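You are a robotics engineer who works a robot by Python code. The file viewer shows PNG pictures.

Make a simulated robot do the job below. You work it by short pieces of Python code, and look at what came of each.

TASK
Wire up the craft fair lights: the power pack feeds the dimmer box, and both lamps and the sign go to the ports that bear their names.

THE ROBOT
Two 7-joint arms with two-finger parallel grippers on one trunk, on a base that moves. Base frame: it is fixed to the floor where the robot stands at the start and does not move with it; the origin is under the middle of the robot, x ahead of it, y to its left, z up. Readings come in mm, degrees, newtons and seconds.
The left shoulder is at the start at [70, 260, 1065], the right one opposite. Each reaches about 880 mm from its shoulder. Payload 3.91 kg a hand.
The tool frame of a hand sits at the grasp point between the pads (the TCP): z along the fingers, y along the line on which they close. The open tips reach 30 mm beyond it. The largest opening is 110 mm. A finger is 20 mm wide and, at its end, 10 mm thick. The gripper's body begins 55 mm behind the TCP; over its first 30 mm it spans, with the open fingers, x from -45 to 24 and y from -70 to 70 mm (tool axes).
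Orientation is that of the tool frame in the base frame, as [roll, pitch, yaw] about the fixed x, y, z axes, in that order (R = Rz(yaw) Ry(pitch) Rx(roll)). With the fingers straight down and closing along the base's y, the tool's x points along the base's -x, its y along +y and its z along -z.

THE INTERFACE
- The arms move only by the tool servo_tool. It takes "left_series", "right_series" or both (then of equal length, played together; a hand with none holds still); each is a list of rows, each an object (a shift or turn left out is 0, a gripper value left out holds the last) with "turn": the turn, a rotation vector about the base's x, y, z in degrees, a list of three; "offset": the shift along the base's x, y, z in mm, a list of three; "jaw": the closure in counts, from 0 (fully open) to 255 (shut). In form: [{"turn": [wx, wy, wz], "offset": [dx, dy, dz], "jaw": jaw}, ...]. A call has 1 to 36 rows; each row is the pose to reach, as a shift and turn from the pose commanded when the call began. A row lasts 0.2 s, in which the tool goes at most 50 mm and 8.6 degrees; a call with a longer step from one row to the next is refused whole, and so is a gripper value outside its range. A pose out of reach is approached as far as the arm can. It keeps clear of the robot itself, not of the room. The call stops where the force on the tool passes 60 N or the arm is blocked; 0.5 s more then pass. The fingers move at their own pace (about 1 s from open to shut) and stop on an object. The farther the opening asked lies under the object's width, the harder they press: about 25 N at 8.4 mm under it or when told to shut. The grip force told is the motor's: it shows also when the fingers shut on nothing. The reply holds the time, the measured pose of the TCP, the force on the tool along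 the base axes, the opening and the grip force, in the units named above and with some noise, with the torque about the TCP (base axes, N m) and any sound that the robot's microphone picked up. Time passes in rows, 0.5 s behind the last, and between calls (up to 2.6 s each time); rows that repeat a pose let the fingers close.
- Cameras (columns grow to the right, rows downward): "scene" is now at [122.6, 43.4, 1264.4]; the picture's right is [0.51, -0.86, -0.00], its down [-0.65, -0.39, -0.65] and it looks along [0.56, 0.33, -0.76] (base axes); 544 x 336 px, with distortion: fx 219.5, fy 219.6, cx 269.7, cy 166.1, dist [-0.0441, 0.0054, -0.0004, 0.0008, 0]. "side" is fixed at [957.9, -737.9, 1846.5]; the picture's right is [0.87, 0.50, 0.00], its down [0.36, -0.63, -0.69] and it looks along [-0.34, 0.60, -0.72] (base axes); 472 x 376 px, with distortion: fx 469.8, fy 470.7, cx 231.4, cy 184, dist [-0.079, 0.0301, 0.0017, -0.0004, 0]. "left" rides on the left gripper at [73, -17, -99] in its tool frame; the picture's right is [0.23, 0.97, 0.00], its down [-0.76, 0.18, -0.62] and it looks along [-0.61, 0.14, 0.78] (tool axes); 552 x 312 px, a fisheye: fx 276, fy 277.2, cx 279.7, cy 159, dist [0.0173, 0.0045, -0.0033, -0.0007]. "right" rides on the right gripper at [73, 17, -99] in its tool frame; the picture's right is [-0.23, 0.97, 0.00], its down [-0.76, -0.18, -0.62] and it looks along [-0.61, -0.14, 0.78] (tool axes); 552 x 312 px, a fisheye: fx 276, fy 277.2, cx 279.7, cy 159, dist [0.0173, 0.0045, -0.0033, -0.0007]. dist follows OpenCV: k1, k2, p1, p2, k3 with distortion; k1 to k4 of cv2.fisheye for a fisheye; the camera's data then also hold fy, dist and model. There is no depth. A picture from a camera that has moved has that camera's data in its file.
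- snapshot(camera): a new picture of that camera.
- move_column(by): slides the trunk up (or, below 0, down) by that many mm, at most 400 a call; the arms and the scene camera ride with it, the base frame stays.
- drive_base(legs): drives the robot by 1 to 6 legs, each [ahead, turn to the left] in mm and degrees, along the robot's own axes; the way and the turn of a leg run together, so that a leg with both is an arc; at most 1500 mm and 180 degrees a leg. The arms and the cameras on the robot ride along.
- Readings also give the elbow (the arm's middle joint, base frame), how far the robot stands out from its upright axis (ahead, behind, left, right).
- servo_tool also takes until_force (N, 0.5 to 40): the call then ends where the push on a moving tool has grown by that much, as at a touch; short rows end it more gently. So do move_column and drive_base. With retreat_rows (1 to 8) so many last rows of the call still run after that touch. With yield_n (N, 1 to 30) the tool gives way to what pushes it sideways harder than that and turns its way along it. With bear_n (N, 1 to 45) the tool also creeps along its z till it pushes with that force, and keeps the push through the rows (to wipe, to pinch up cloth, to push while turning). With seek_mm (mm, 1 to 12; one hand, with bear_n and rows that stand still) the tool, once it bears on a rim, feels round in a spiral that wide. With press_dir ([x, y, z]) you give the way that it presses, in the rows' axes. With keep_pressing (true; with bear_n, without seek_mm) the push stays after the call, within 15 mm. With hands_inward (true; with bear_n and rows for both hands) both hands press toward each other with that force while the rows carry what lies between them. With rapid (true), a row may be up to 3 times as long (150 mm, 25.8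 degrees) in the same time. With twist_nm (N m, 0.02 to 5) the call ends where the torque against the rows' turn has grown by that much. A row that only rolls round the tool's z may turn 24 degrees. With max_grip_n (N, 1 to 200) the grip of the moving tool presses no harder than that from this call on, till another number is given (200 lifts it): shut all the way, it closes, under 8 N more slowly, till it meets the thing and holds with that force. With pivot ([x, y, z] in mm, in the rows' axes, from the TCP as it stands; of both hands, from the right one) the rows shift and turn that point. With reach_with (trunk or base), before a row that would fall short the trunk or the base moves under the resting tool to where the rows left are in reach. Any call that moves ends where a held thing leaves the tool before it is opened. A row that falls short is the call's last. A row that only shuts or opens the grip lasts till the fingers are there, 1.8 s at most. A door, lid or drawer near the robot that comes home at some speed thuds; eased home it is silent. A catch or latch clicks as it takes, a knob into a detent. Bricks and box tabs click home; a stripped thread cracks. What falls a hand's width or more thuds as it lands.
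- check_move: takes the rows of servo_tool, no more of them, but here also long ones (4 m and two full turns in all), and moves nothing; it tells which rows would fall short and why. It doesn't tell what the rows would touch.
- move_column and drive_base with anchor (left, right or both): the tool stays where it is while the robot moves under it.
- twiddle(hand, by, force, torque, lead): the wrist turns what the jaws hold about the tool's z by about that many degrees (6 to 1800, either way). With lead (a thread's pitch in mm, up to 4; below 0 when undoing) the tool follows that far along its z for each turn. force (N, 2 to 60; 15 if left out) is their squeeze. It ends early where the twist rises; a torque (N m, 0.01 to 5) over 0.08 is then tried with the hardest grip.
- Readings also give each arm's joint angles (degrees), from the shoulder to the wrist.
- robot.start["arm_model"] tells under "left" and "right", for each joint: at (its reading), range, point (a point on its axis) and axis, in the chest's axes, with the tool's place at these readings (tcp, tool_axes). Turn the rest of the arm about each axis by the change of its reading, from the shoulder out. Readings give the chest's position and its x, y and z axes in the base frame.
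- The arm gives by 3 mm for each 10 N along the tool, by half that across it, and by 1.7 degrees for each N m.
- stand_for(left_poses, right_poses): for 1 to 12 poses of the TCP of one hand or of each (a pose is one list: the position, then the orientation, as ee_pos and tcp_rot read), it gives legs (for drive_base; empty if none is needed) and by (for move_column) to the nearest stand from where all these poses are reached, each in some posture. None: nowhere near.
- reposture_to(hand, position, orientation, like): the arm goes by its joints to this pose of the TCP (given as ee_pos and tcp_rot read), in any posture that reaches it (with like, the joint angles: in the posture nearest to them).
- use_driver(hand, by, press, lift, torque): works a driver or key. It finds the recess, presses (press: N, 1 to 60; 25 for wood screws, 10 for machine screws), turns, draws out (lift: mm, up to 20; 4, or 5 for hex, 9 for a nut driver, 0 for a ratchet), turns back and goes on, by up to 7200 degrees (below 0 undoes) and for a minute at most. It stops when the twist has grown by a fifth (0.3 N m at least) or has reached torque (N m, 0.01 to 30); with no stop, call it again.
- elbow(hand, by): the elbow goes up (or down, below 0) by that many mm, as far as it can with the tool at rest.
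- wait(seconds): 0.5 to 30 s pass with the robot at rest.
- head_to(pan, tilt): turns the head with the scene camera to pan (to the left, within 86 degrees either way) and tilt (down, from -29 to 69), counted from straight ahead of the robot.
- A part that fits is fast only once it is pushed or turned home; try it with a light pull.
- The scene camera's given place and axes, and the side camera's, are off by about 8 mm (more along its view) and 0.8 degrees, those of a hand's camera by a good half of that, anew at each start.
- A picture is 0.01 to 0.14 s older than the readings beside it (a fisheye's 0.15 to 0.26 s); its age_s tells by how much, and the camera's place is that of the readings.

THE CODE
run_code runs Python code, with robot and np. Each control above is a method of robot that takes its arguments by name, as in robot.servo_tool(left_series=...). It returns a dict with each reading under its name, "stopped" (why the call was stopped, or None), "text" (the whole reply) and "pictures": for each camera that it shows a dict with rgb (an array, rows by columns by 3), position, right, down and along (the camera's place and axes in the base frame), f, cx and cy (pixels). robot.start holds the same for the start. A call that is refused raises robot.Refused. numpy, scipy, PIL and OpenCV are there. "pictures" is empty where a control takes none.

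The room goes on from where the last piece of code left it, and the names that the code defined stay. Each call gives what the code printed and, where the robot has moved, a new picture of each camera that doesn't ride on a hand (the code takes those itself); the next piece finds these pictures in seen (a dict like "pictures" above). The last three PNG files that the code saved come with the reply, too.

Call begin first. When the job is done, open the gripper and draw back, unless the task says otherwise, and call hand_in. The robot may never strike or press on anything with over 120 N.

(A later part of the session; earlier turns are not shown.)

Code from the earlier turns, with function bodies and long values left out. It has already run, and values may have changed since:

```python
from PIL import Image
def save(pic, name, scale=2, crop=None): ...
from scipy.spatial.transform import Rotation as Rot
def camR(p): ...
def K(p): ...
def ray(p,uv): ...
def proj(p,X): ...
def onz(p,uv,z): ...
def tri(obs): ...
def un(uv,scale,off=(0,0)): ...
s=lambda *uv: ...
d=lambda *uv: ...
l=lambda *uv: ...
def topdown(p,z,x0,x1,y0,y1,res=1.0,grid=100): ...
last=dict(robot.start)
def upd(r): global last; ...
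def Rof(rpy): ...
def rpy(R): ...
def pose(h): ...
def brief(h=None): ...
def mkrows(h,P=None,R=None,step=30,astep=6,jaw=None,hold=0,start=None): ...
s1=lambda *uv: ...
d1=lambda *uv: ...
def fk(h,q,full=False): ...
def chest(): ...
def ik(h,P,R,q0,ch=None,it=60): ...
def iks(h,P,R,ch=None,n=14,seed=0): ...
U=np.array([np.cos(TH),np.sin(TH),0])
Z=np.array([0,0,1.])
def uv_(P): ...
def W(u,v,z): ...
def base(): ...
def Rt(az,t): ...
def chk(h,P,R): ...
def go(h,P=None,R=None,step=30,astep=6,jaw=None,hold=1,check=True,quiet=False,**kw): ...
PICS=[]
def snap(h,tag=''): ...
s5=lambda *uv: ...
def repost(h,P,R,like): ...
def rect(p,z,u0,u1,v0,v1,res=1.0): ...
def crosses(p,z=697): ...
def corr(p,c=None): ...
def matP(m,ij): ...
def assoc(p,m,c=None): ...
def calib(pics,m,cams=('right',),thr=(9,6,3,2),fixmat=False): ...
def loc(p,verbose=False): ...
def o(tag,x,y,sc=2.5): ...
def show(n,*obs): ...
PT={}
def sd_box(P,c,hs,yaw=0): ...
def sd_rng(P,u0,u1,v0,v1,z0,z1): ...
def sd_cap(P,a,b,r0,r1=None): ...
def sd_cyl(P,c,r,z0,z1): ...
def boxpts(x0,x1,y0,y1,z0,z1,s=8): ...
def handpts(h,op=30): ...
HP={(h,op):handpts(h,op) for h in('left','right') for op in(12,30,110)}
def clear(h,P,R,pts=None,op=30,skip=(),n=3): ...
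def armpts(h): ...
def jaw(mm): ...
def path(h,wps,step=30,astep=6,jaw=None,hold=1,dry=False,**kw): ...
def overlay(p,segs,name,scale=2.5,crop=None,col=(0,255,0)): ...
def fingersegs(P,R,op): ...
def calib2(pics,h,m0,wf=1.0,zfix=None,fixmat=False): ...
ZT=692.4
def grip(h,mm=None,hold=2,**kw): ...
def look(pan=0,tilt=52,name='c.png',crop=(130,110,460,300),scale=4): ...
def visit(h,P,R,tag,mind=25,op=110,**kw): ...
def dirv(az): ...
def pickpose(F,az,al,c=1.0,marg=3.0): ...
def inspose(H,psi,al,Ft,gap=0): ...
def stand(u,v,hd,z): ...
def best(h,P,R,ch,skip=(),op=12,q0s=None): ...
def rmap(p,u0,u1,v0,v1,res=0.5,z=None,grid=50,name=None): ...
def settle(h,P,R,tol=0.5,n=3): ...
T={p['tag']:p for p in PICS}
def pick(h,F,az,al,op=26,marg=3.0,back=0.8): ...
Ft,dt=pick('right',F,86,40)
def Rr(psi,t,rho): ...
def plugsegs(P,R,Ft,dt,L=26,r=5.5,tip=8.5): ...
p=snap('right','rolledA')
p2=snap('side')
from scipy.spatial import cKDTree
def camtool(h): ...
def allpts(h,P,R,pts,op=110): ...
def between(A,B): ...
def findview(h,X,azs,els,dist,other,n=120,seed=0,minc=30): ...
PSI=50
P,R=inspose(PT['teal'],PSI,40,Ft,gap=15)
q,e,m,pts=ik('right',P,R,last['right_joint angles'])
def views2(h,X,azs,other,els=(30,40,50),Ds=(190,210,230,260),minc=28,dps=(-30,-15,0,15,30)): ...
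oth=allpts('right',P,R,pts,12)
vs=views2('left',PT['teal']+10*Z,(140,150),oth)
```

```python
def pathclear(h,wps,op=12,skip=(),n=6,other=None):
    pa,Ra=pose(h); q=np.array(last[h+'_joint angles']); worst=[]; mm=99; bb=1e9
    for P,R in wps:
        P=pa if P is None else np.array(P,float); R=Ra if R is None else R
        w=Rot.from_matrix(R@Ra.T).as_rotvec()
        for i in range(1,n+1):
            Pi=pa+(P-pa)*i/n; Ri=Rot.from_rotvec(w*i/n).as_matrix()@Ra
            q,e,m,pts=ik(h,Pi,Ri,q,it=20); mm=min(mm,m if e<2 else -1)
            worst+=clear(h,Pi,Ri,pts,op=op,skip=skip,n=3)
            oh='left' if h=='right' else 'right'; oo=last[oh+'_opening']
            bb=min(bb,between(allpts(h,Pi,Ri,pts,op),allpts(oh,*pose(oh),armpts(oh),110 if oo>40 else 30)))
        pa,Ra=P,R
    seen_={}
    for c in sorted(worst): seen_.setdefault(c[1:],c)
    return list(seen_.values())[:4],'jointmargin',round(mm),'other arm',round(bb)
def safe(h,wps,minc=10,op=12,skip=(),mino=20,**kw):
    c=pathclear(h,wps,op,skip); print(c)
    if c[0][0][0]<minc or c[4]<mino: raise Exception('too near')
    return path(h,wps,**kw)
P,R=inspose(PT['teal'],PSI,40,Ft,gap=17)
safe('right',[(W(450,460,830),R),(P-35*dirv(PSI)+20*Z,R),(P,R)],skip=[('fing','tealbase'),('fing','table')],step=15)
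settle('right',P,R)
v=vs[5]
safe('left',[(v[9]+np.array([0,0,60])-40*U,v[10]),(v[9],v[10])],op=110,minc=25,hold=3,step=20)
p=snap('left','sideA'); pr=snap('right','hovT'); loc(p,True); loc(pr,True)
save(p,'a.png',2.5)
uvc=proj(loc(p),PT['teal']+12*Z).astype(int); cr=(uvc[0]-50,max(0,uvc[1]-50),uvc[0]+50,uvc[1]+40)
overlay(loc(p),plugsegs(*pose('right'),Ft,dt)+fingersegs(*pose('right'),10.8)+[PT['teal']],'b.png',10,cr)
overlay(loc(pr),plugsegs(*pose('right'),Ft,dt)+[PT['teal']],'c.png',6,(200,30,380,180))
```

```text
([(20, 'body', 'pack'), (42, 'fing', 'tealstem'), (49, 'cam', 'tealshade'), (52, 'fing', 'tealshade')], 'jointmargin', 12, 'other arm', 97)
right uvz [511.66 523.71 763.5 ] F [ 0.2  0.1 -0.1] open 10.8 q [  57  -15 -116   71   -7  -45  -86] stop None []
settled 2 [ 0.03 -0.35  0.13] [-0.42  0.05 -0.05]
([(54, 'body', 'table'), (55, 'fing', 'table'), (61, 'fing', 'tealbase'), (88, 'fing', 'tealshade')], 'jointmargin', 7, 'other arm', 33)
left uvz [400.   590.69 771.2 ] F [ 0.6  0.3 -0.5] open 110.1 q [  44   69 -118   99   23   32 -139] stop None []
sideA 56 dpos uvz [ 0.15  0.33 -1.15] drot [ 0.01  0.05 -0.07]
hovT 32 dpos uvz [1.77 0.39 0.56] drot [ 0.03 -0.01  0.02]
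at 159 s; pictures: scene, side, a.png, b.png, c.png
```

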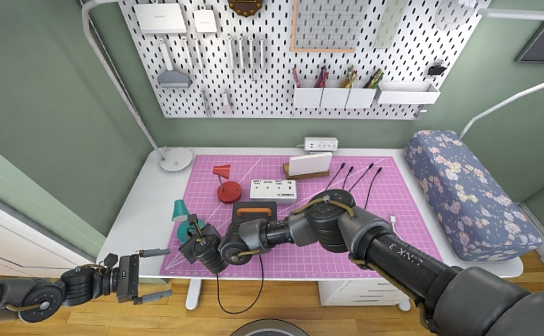

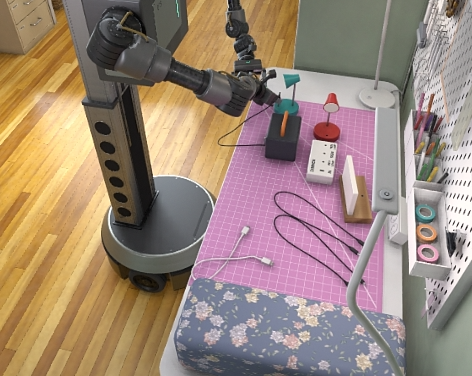

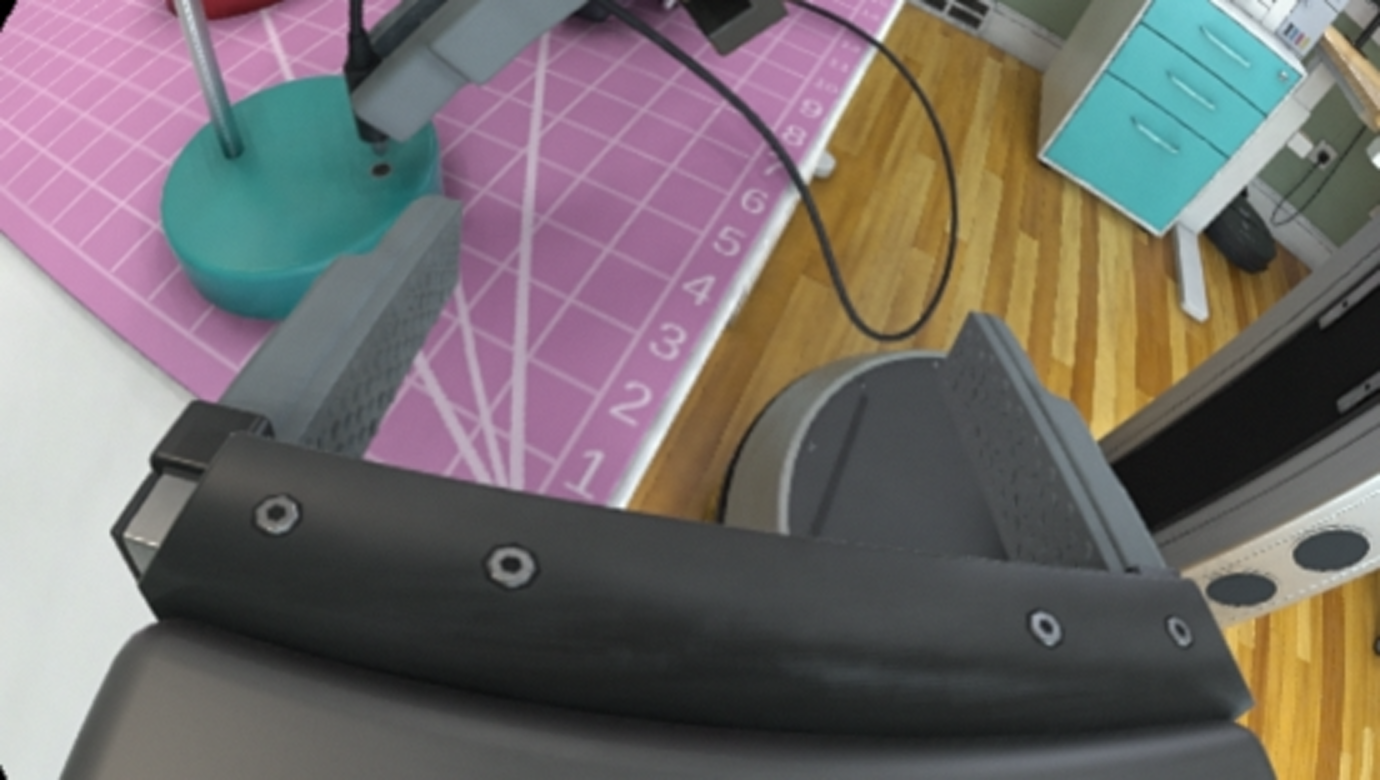

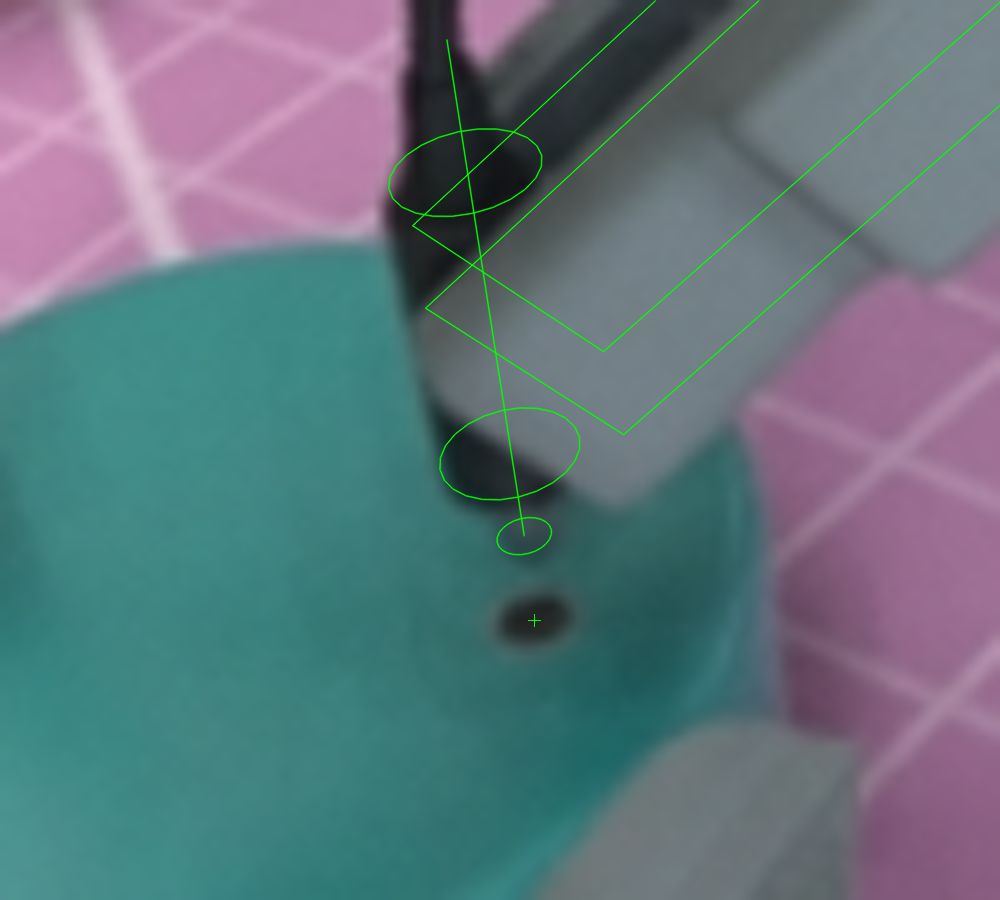

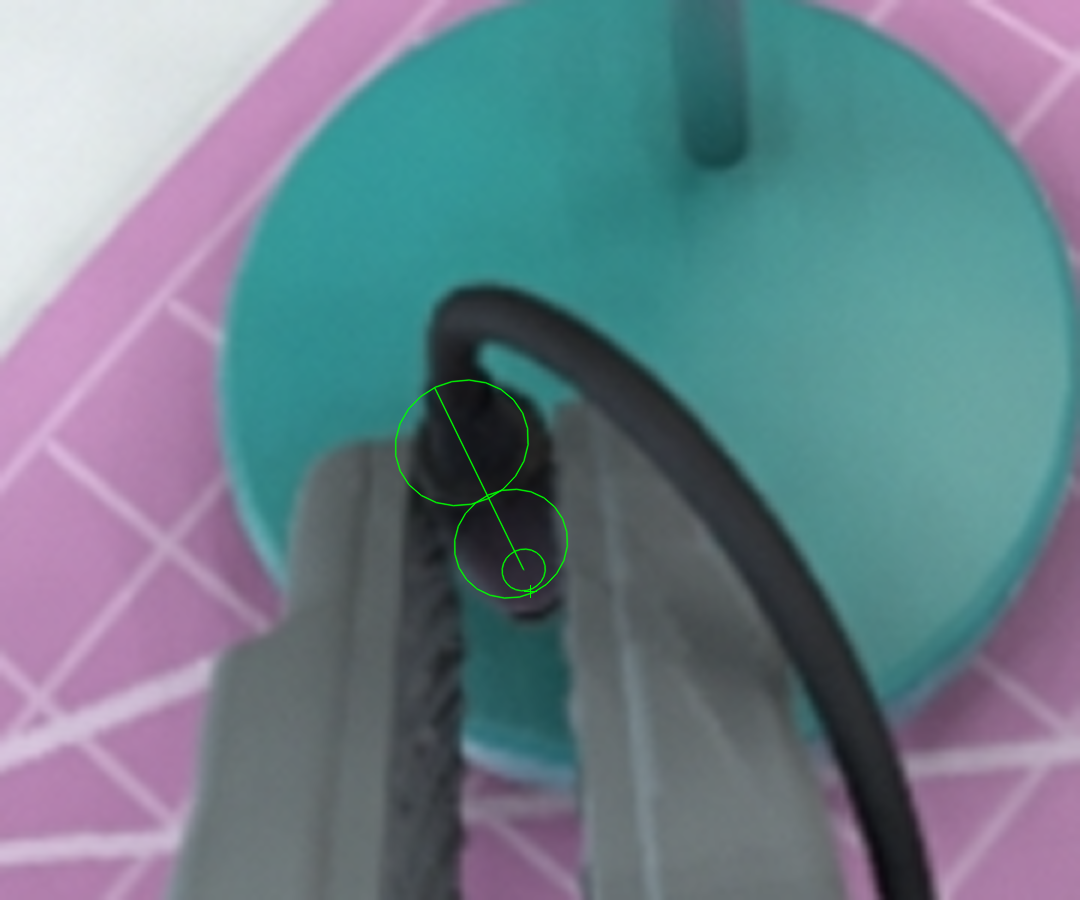

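```python
def face(h,Ft): P,R=pose(h); return P+R@Ft
def push(h,H,Ft,depth,f,step=0.8,d=-Z):
    P,R=pose(h); g0=-(face(h,Ft)-H)@d
    r=upd(robot.servo_tool(**{h+'_series':mkrows(h,P+d*(g0+depth),None,step=step)},until_force=f))
    e=face(h,Ft)-H
    print('gap %.2f'%(-e@d),'lat',uv_(e-(e@d)*d),'F',uv_(r[h+'_force']),'T',r[h+'_ft_torque'],'open',r[h+'_opening'],'stop',(r['stopped'] or '')[:60]); 
    ex=[l for l in r['text'].split('\n') if not any(l.startswith(k) for k in('time','left','right','trunk','robot x','stands','chest','head','stopped'))]
    if ex: print(ex)
    return r
def sideview(H,Ft,dt,h='right',name='a.png',tag='sv'):
    oh='left' if h=='right' else 'right'
    p=snap(oh,tag); q=loc(p); uvc=proj(q,H+12*Z).astype(int); cr=(max(0,uvc[0]-50),max(0,uvc[1]-50),uvc[0]+50,uvc[1]+40)
    a=overlay(q,[],None,7,cr); b=overlay(q,plugsegs(*pose(h),Ft,dt)+[H],None,7,cr); Image.fromarray(np.hstack([a,b])).save(name); return p
r=push('right',PT['teal'],Ft,1.0,5)
sideview(PT['teal'],Ft,dt)
```

```text
gap 7.53 lat [1.43 1.7  0.  ] F [-1.2   1.27 -0.9 ] T [0.01, 0.02, 0.03] open 10.8 stop stopped in row 15 (right hand): the force on the tool change
at 162 s; pictures: scene, side, a.png
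```

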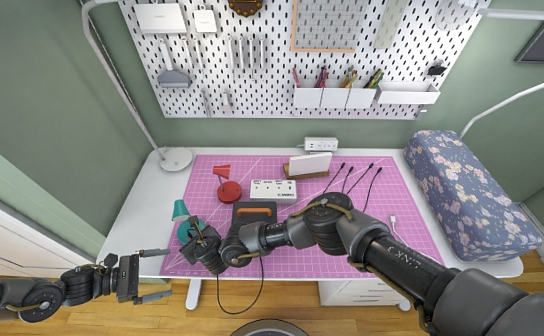

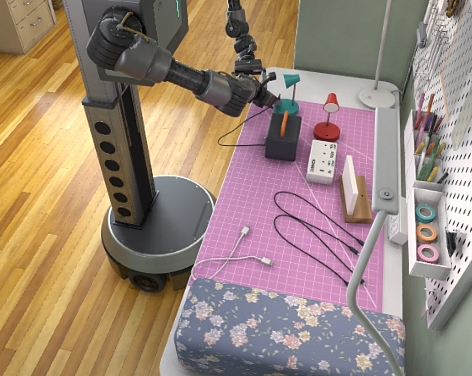

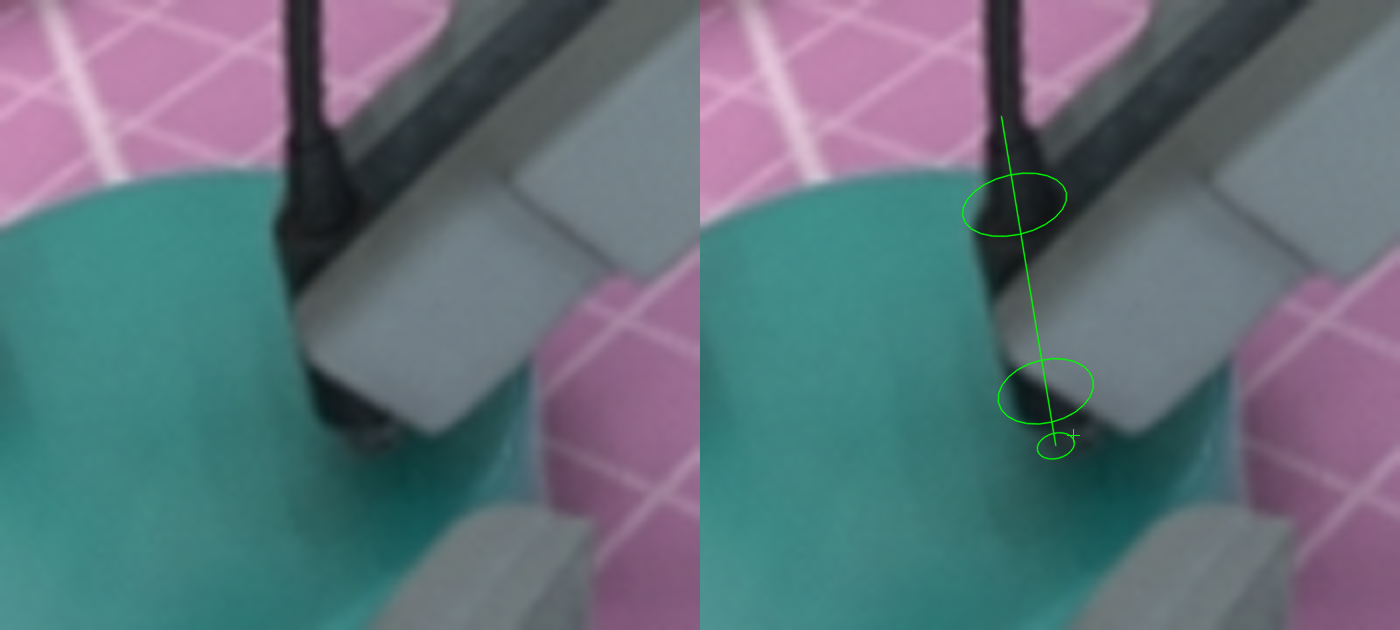

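```python
def realpose(p):
    q=loc(p); q0=corr(p); dR=camR(q).T@camR(q0); P,R=p['tcp']
    return q['position']+dR@(P-q0['position']),dR@R
pr=snap('right','rim'); Pr,Rr_=realpose(pr); print('real lat',uv_(Pr+Rr_@Ft-PT['teal']),'meas',uv_(face('right',Ft)-PT['teal']))
Pr,Rr_=realpose(T['hovT'] if 'hovT' in T else [p for p in PICS if p['tag']=='hovT'][0]); print('hover real',uv_(Pr+Rr_@Ft-PT['teal']))
def rel(h,dP,n=1,hold=1,**kw):
    rows=[{'offset':[float(v) for v in np.array(dP)*min(1,i/n)]} for i in range(1,n+1+hold)]
    return upd(robot.servo_tool(**{h+'_series':rows},**kw))
rel('right',-1.2*dirv(PSI)+0.5*Z); print(uv_(face('right',Ft)-PT['teal']))
r=push('right',PT['teal'],Ft,1.0,6,step=0.5)
sideview(PT['teal'],Ft,dt)
```

```text
real lat [2.43 3.34 7.58] meas [1.43 1.7  7.53]
hover real [ 1.9  -0.04 17.65]
[1.   0.29 7.97]
gap 7.40 lat [1.   0.01 0.  ] F [-0.36  0.93  0.8 ] T [0.0, -0.01, 0.02] open 10.8 stop stopped in row 9 (right hand): the force on the tool changed
at 165 s; pictures: scene, side, a.png
```

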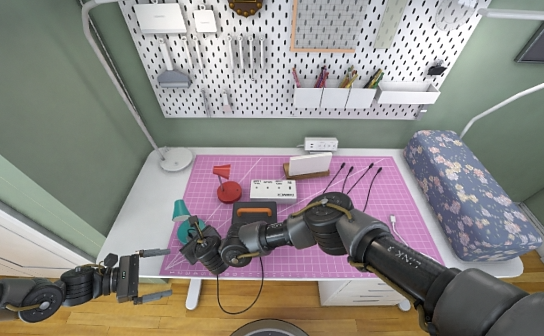

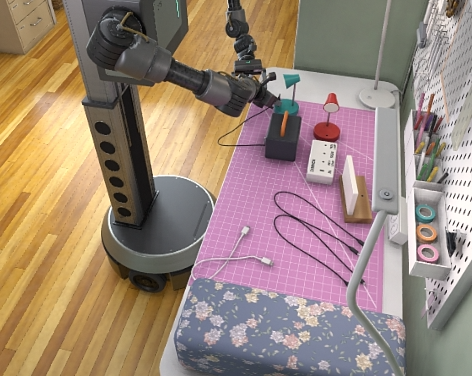

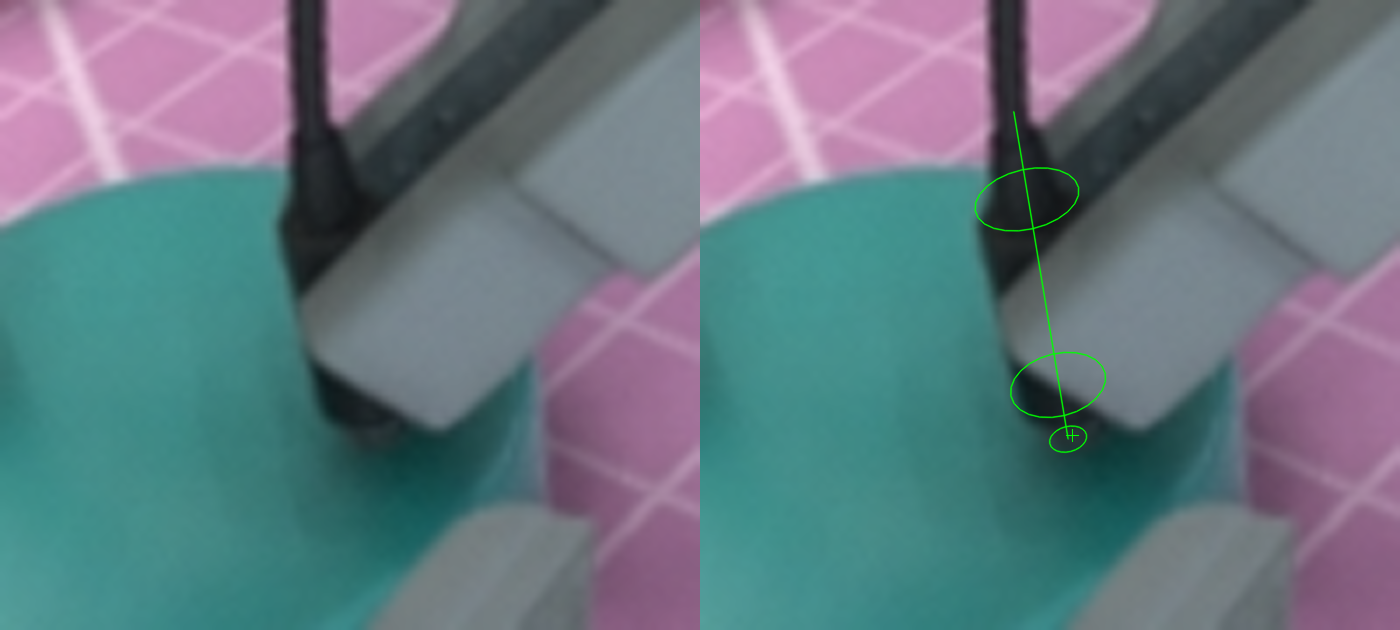

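```python
r=push('right',PT['teal'],Ft,3.0,12,step=0.5)
sideview(PT['teal'],Ft,dt)
pr=snap('right','p12'); overlay(corr(pr),plugsegs(*pr['tcp'],Ft,dt),'c.png',6,(200,30,380,180))
```

```text
gap 0.46 lat [0.53 0.27 0.  ] F [ 1.37 -1.42 11.3 ] T [0.24, -0.15, -0.03] open 10.8 stop 
['heard: snap']
at 170 s; pictures: scene, side, a.png, c.png
```

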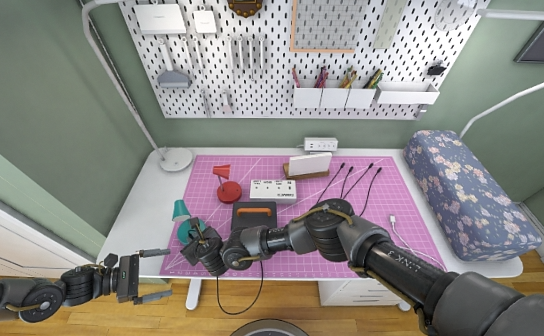

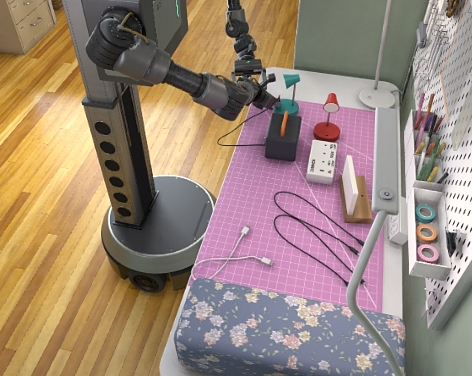

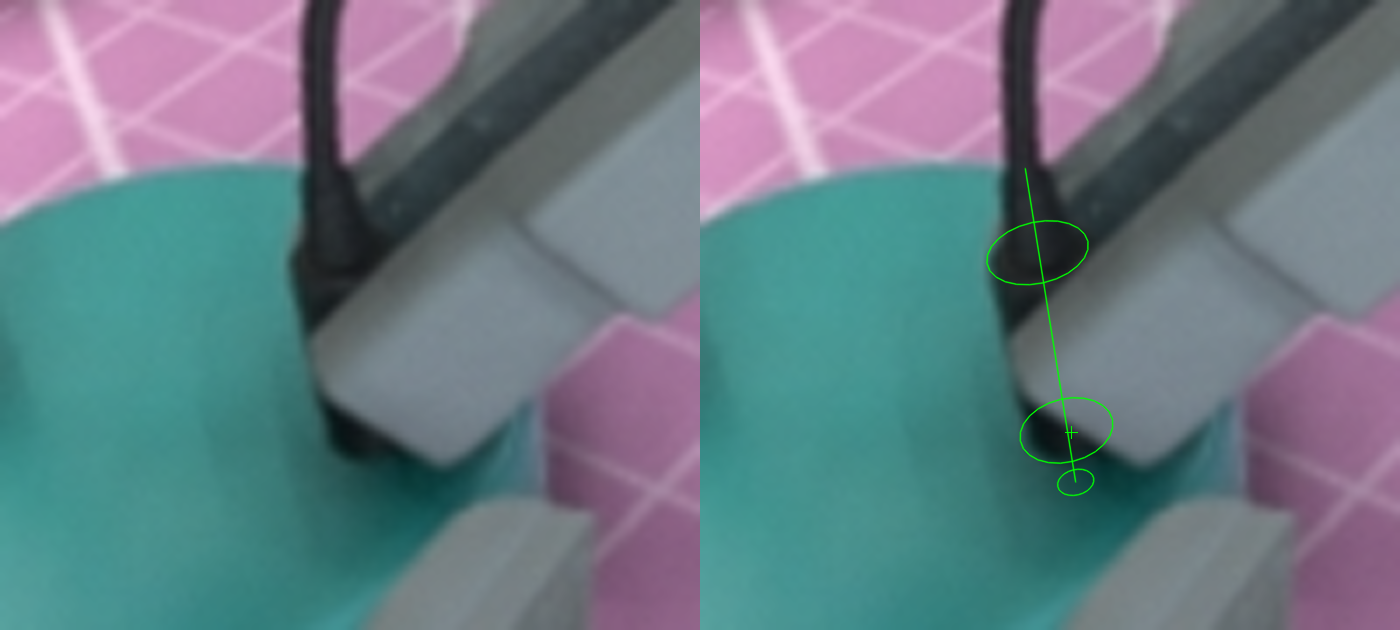

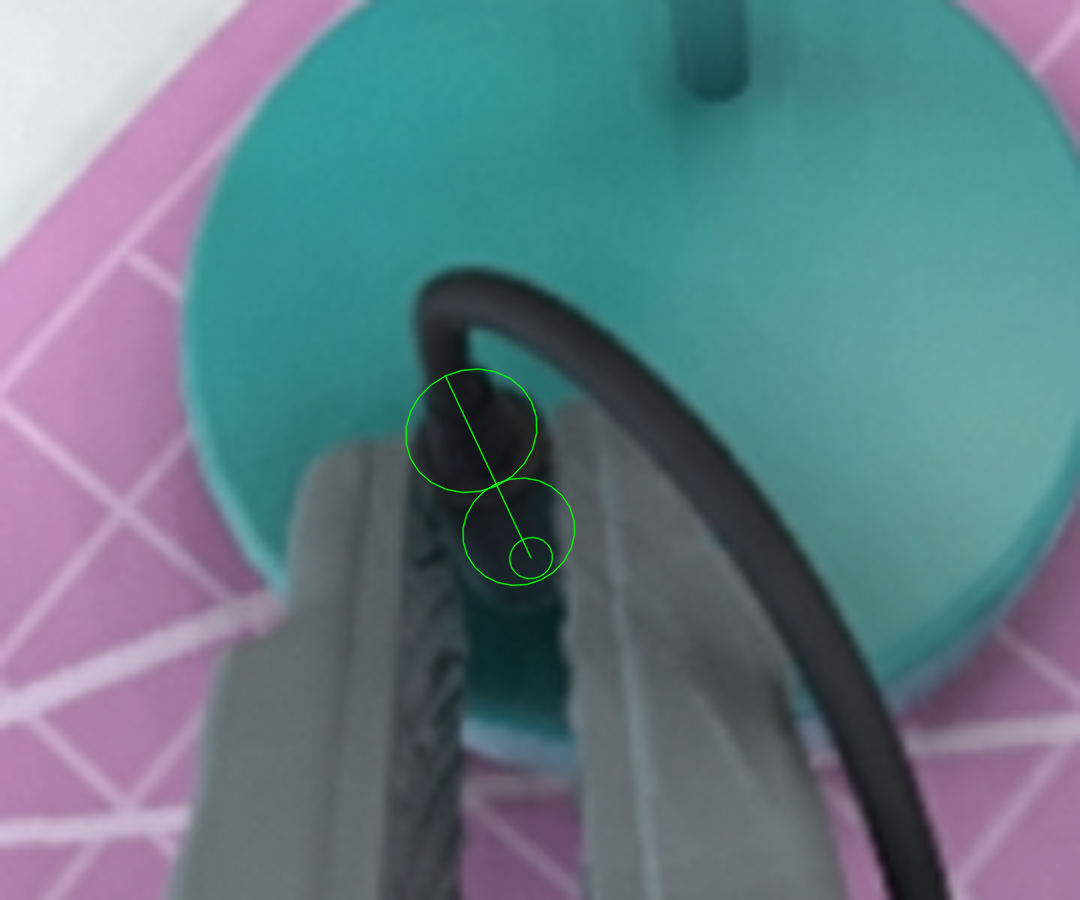

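```python
def release(h,H,Ft,op=24,d=-Z):
    for i in range(5):
        f=np.array(last.get(h+'_mean force',last[h+'_force'])) if i else np.array(last[h+'_force'])
        fa=-f@d
        if i and -2.2<fa<-0.6: break
        rel(h,-d*np.clip((fa+1.3)*0.26,-1,3),hold=0); r=upd(robot.wait(seconds=0.5))
        print(' gap %.2f'%(-(face(h,Ft)-H)@d),'F',uv_(r[h+'_mean force']),[l for l in r['text'].split('\n') if 'heard' in l])
    rel(h,d*0.3,hold=0)
    grip(h,op,hold=3)
release('right',PT['teal'],Ft)
P,R=pose('right')
path('right',[(P-30*R[:,2]*np.array([1,1,0.6]),None)],step=8)
p=snap('left','rel1'); save(p,'a.png',2.5)
path('right',[(W(440,450,830),None)],step=15,hold=2)
p=snap('left','rel2'); save(p,'b.png',2.5); p=snap('right','rel3'); save(p,'c.png',2.5)
```

```text
gap 0.47 F [ 0.48 -1.07  5.31] []
 gap 0.54 F [ 0.17 -0.56  0.09] []
 gap 0.54 F [-0.01 -0.63  0.18] []
 gap 0.58 F [1.67 1.84 0.47] []
 gap 0.54 F [ 1.54  1.69 -2.23] []
right open 23.6 gf 0.1 F [-0.3 -0.3 -0.3] stop None
right uvz [497.23 506.85 759.3 ] F [-0.4 -0.1  0.6] open 23.6 q [  55  -12 -115   76   -4  -48  -90] stop None []
right uvz [442.1  450.23 829.8 ] F [ 0.2 -0.5  0.3] open 23.6 q [  58   -3 -111  103  -11  -66  -88] stop None []
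at 179 s; pictures: scene, side, a.png, b.png, c.png
```

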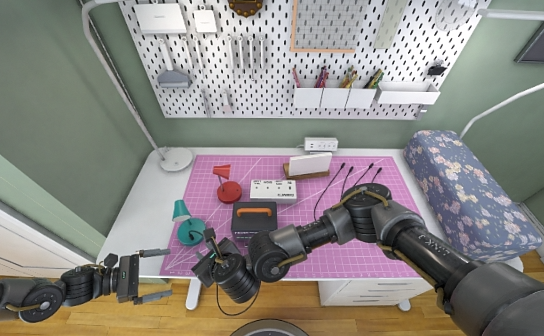

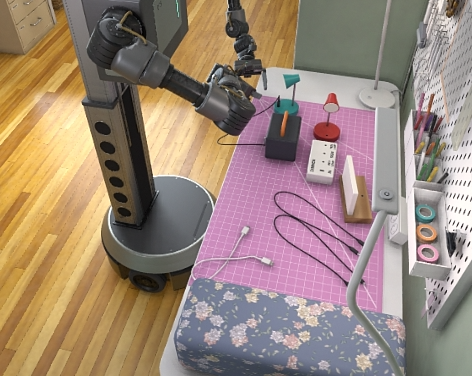

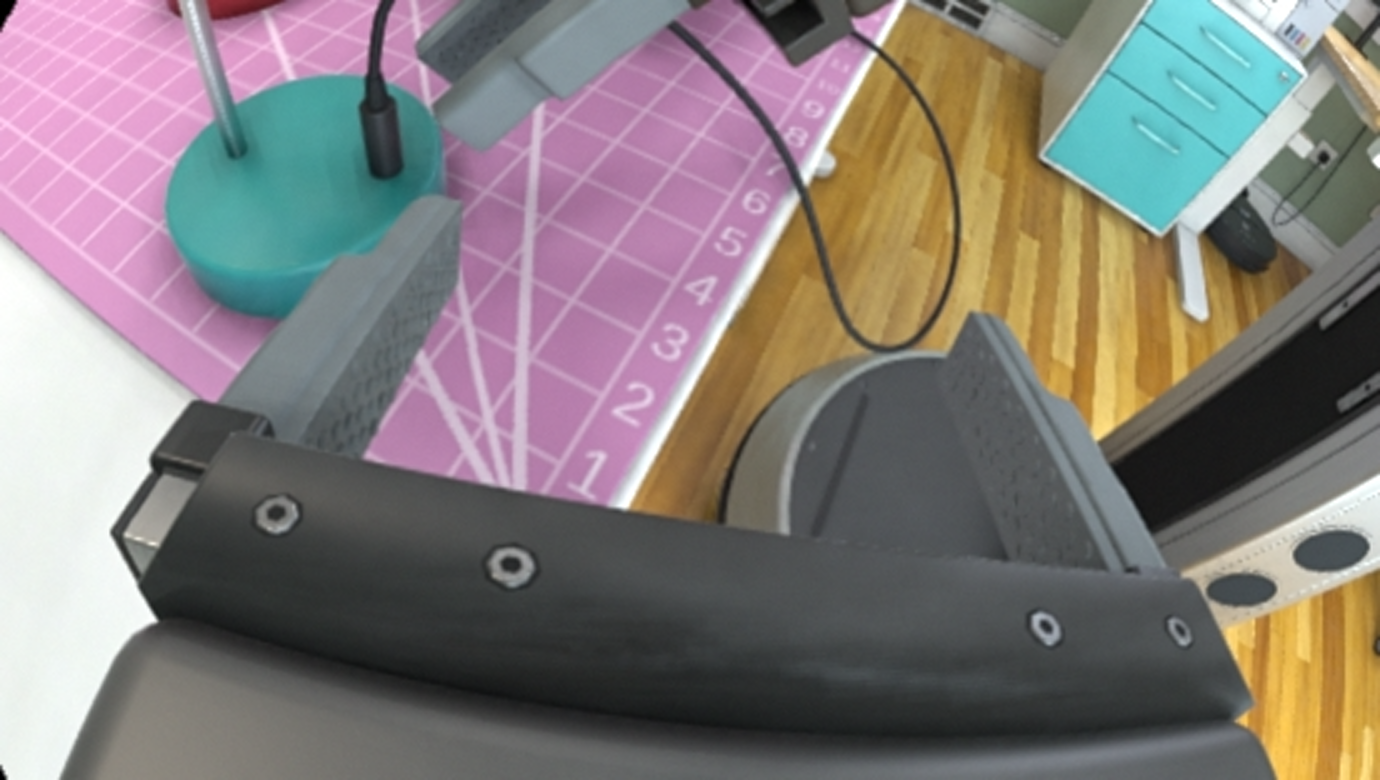

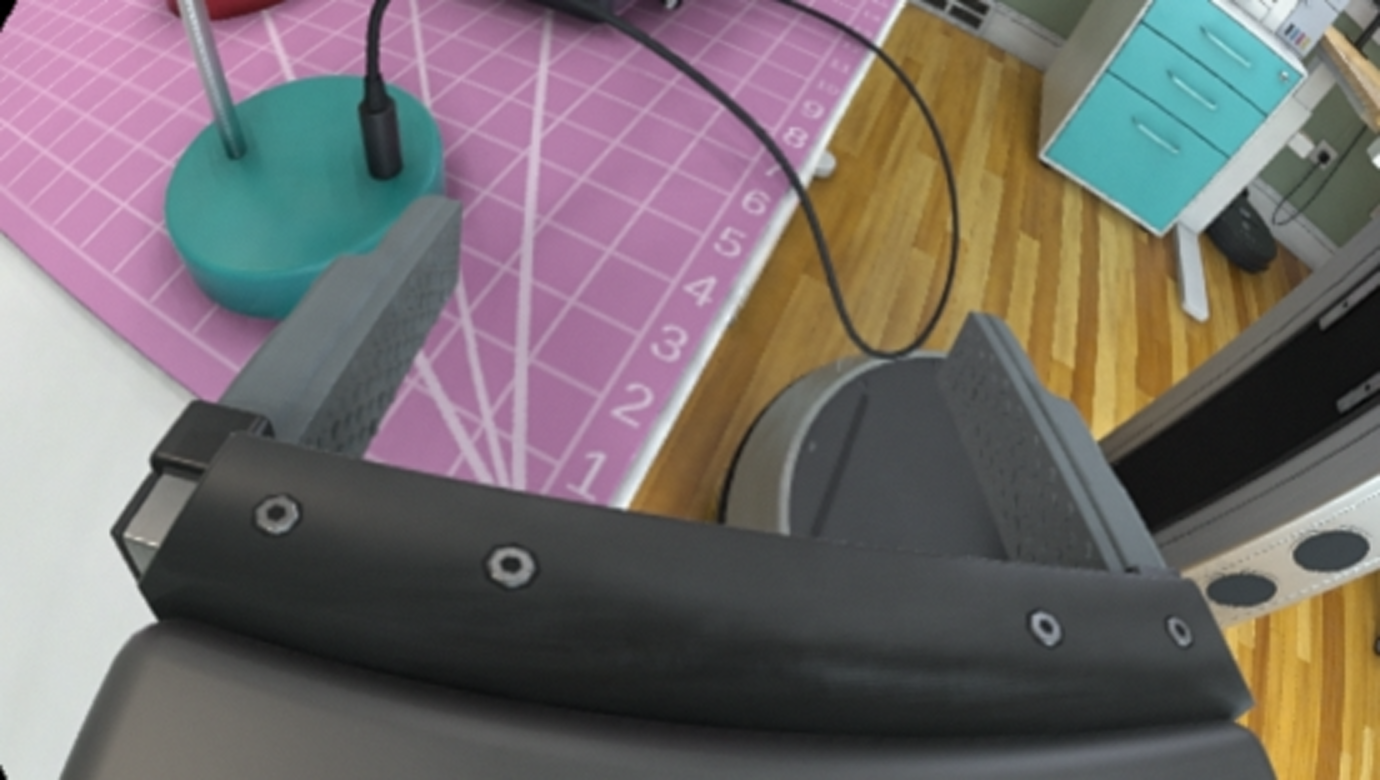

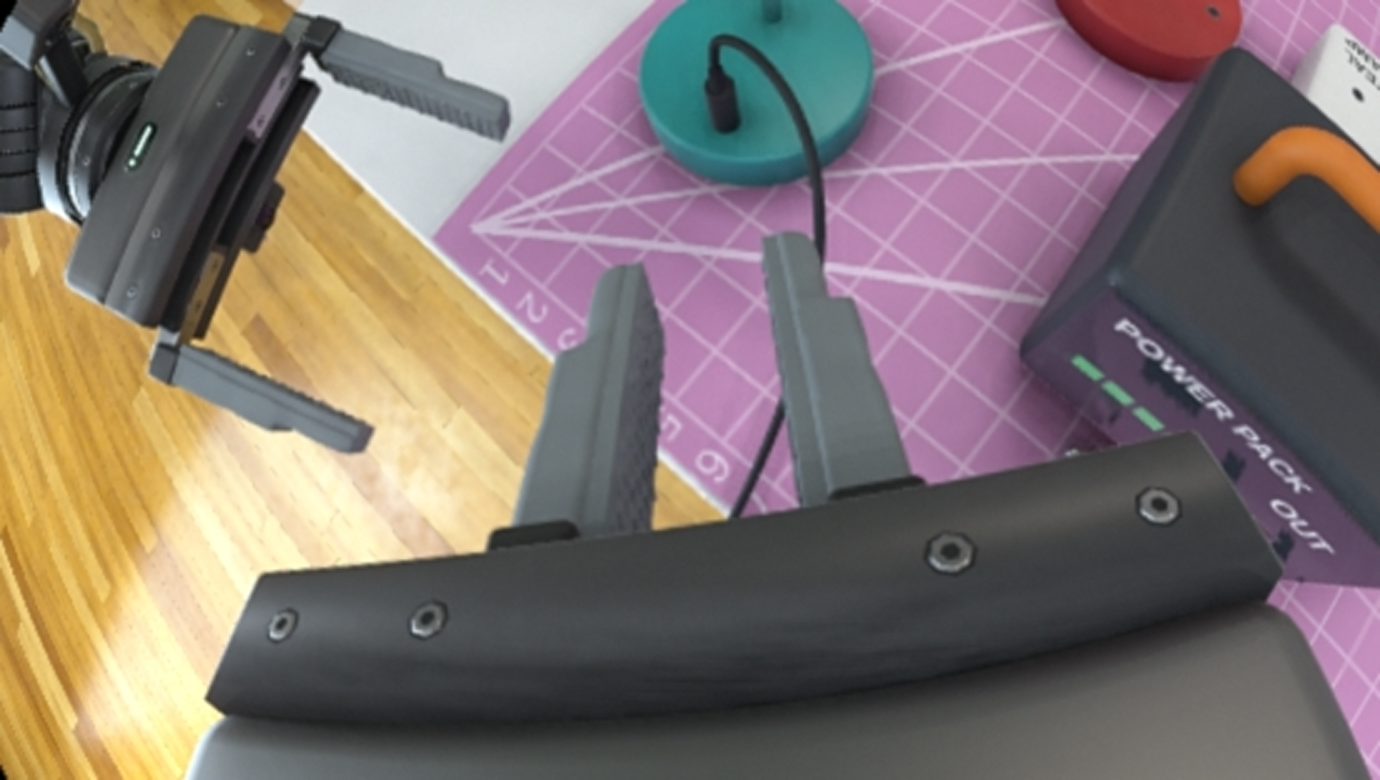

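```python
safe('right',[(W(450,380,870),None),(W(460,260,850),Rt(-105,-45))],op=30,hold=3,jaw=0)
p=snap('right','Afree'); save(p,'a.png',2.5); rmap(loc(p,True),380,620,150,500,0.35,z=ZT+5.6,name='b.png')
p1=look(name='c.png',crop=(120,150,400,336),scale=4)
```

```text
([(49, 'fing', 'pack'), (80, 'fing', 'handle'), (87, 'body', 'pack')], 'jointmargin', 22, 'other arm', 115)
right uvz [459.33 258.66 849.3 ] F [ 0.5  0.6 -0.3] open 110.1 q [  68   30 -111  122  -17  -33 -106] stop None []
Afree 56 dpos uvz [ 0.41 -0.61  0.36] drot [-0.02 -0.06 -0.06]
at 181 s; pictures: scene, side, a.png, b.png, c.png
```

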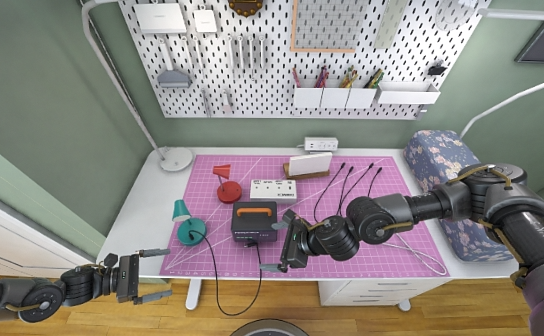

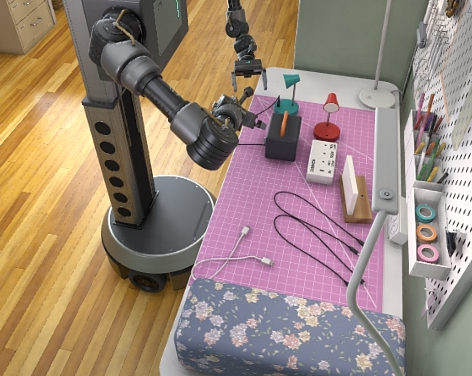

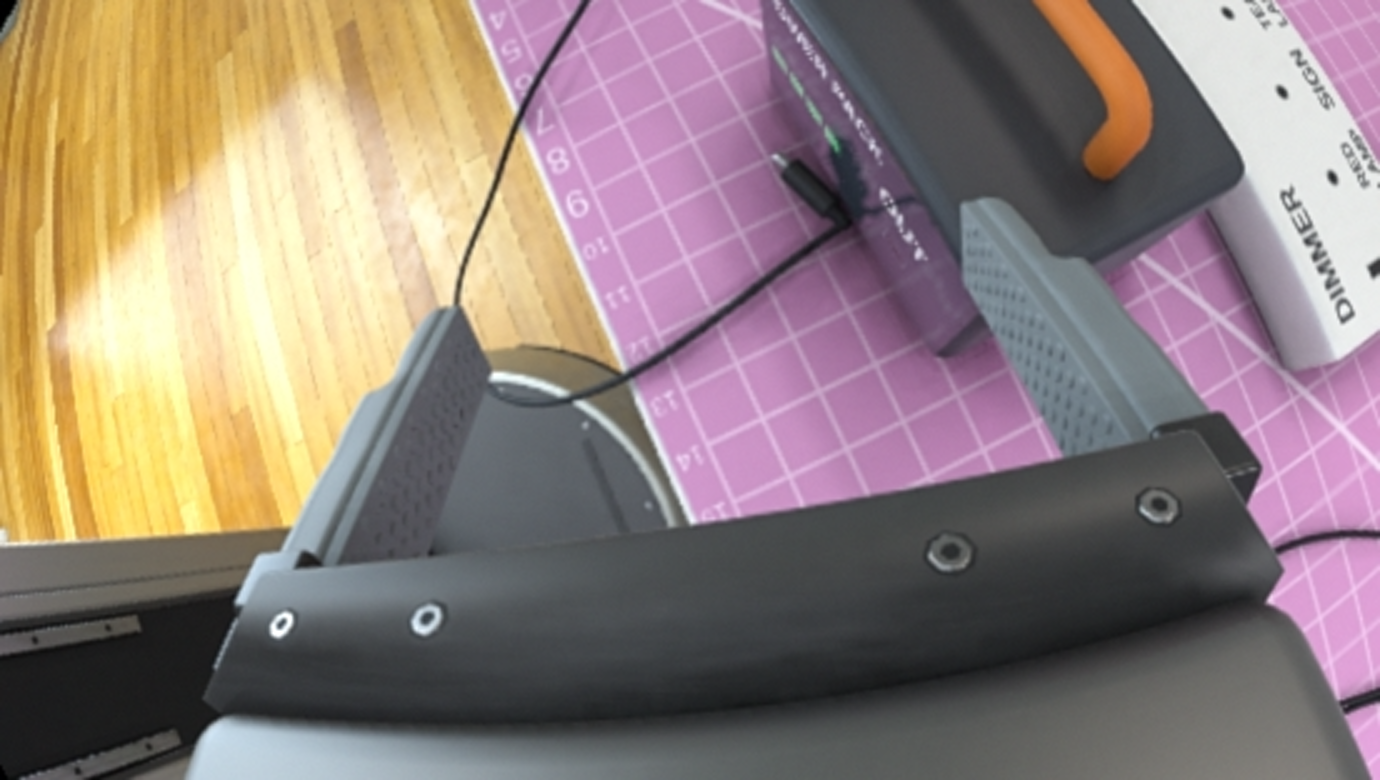

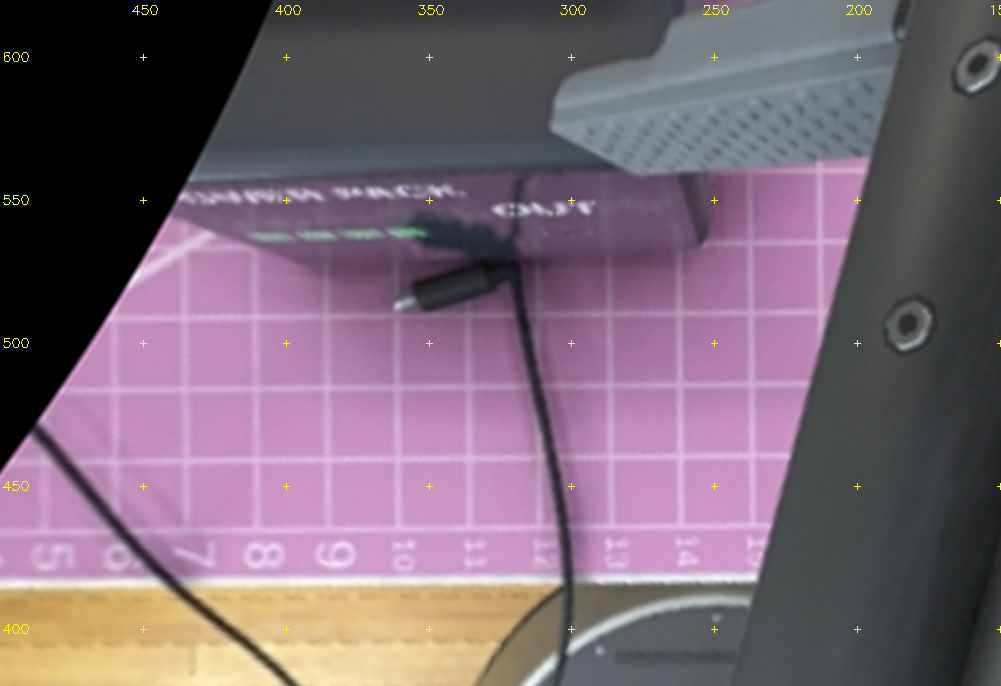

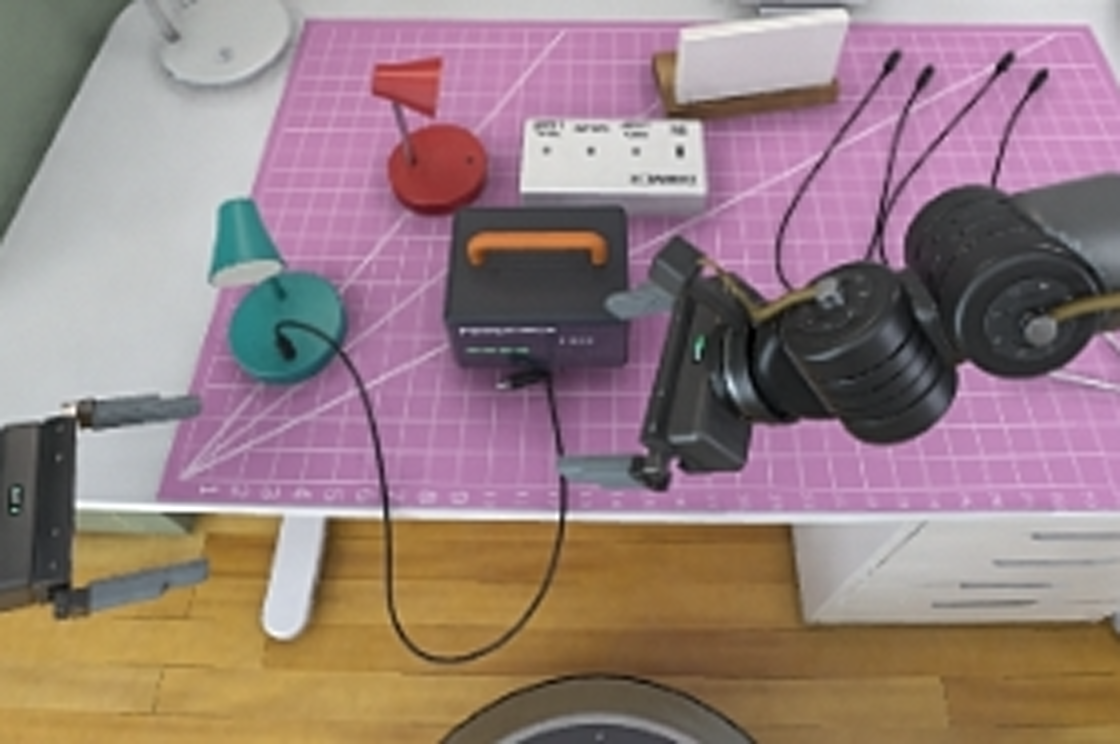

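```python
safe('left',[(W(380,620,860),None),(W(440,600,1000),Rt(120,-40))],op=110,minc=20,step=25)
R=Rt(191,-12); G=W(486,312.5,ZT+1.0); P=G-R@np.array([-10,0,30.])
safe('right',[(W(470,290,830),Rt(191,-20)),(P+25*Z,R)],op=30,jaw=jaw(24),skip=[('fing','table')],hold=2)
p=snap('right','cabA'); overlay(loc(p,True),fingersegs(P,R,24),'a.png',2.5)
```

```text
([(71, 'body', 'table'), (72, 'fing', 'table'), (75, 'fing', 'tealbase'), (84, 'fing', 'tealshade')], 'jointmargin', 4, 'other arm', 254)
left uvz [ 441.48  599.94 1000.2 ] F [-0.2  0.2  0.2] open 110.1 q [  78   89  -86  140  -46    1 -102] stop None []
([(18, 'fing', 'pack'), (20, 'body', 'pack'), (21, 'cam', 'handle'), (73, 'fing', 'handle')], 'jointmargin', 11, 'other arm', 192)
right uvz [491.58 316.96 751.7 ] F [-0.2  0.3 -0.9] open 23.7 q [  72   -9 -116   88  -65  -28   -4] stop None []
cabA 47 dpos uvz [0.17 0.17 0.38] drot [-0.04 -0.06  0.1 ]
at 188 s; pictures: scene, side, a.png
```

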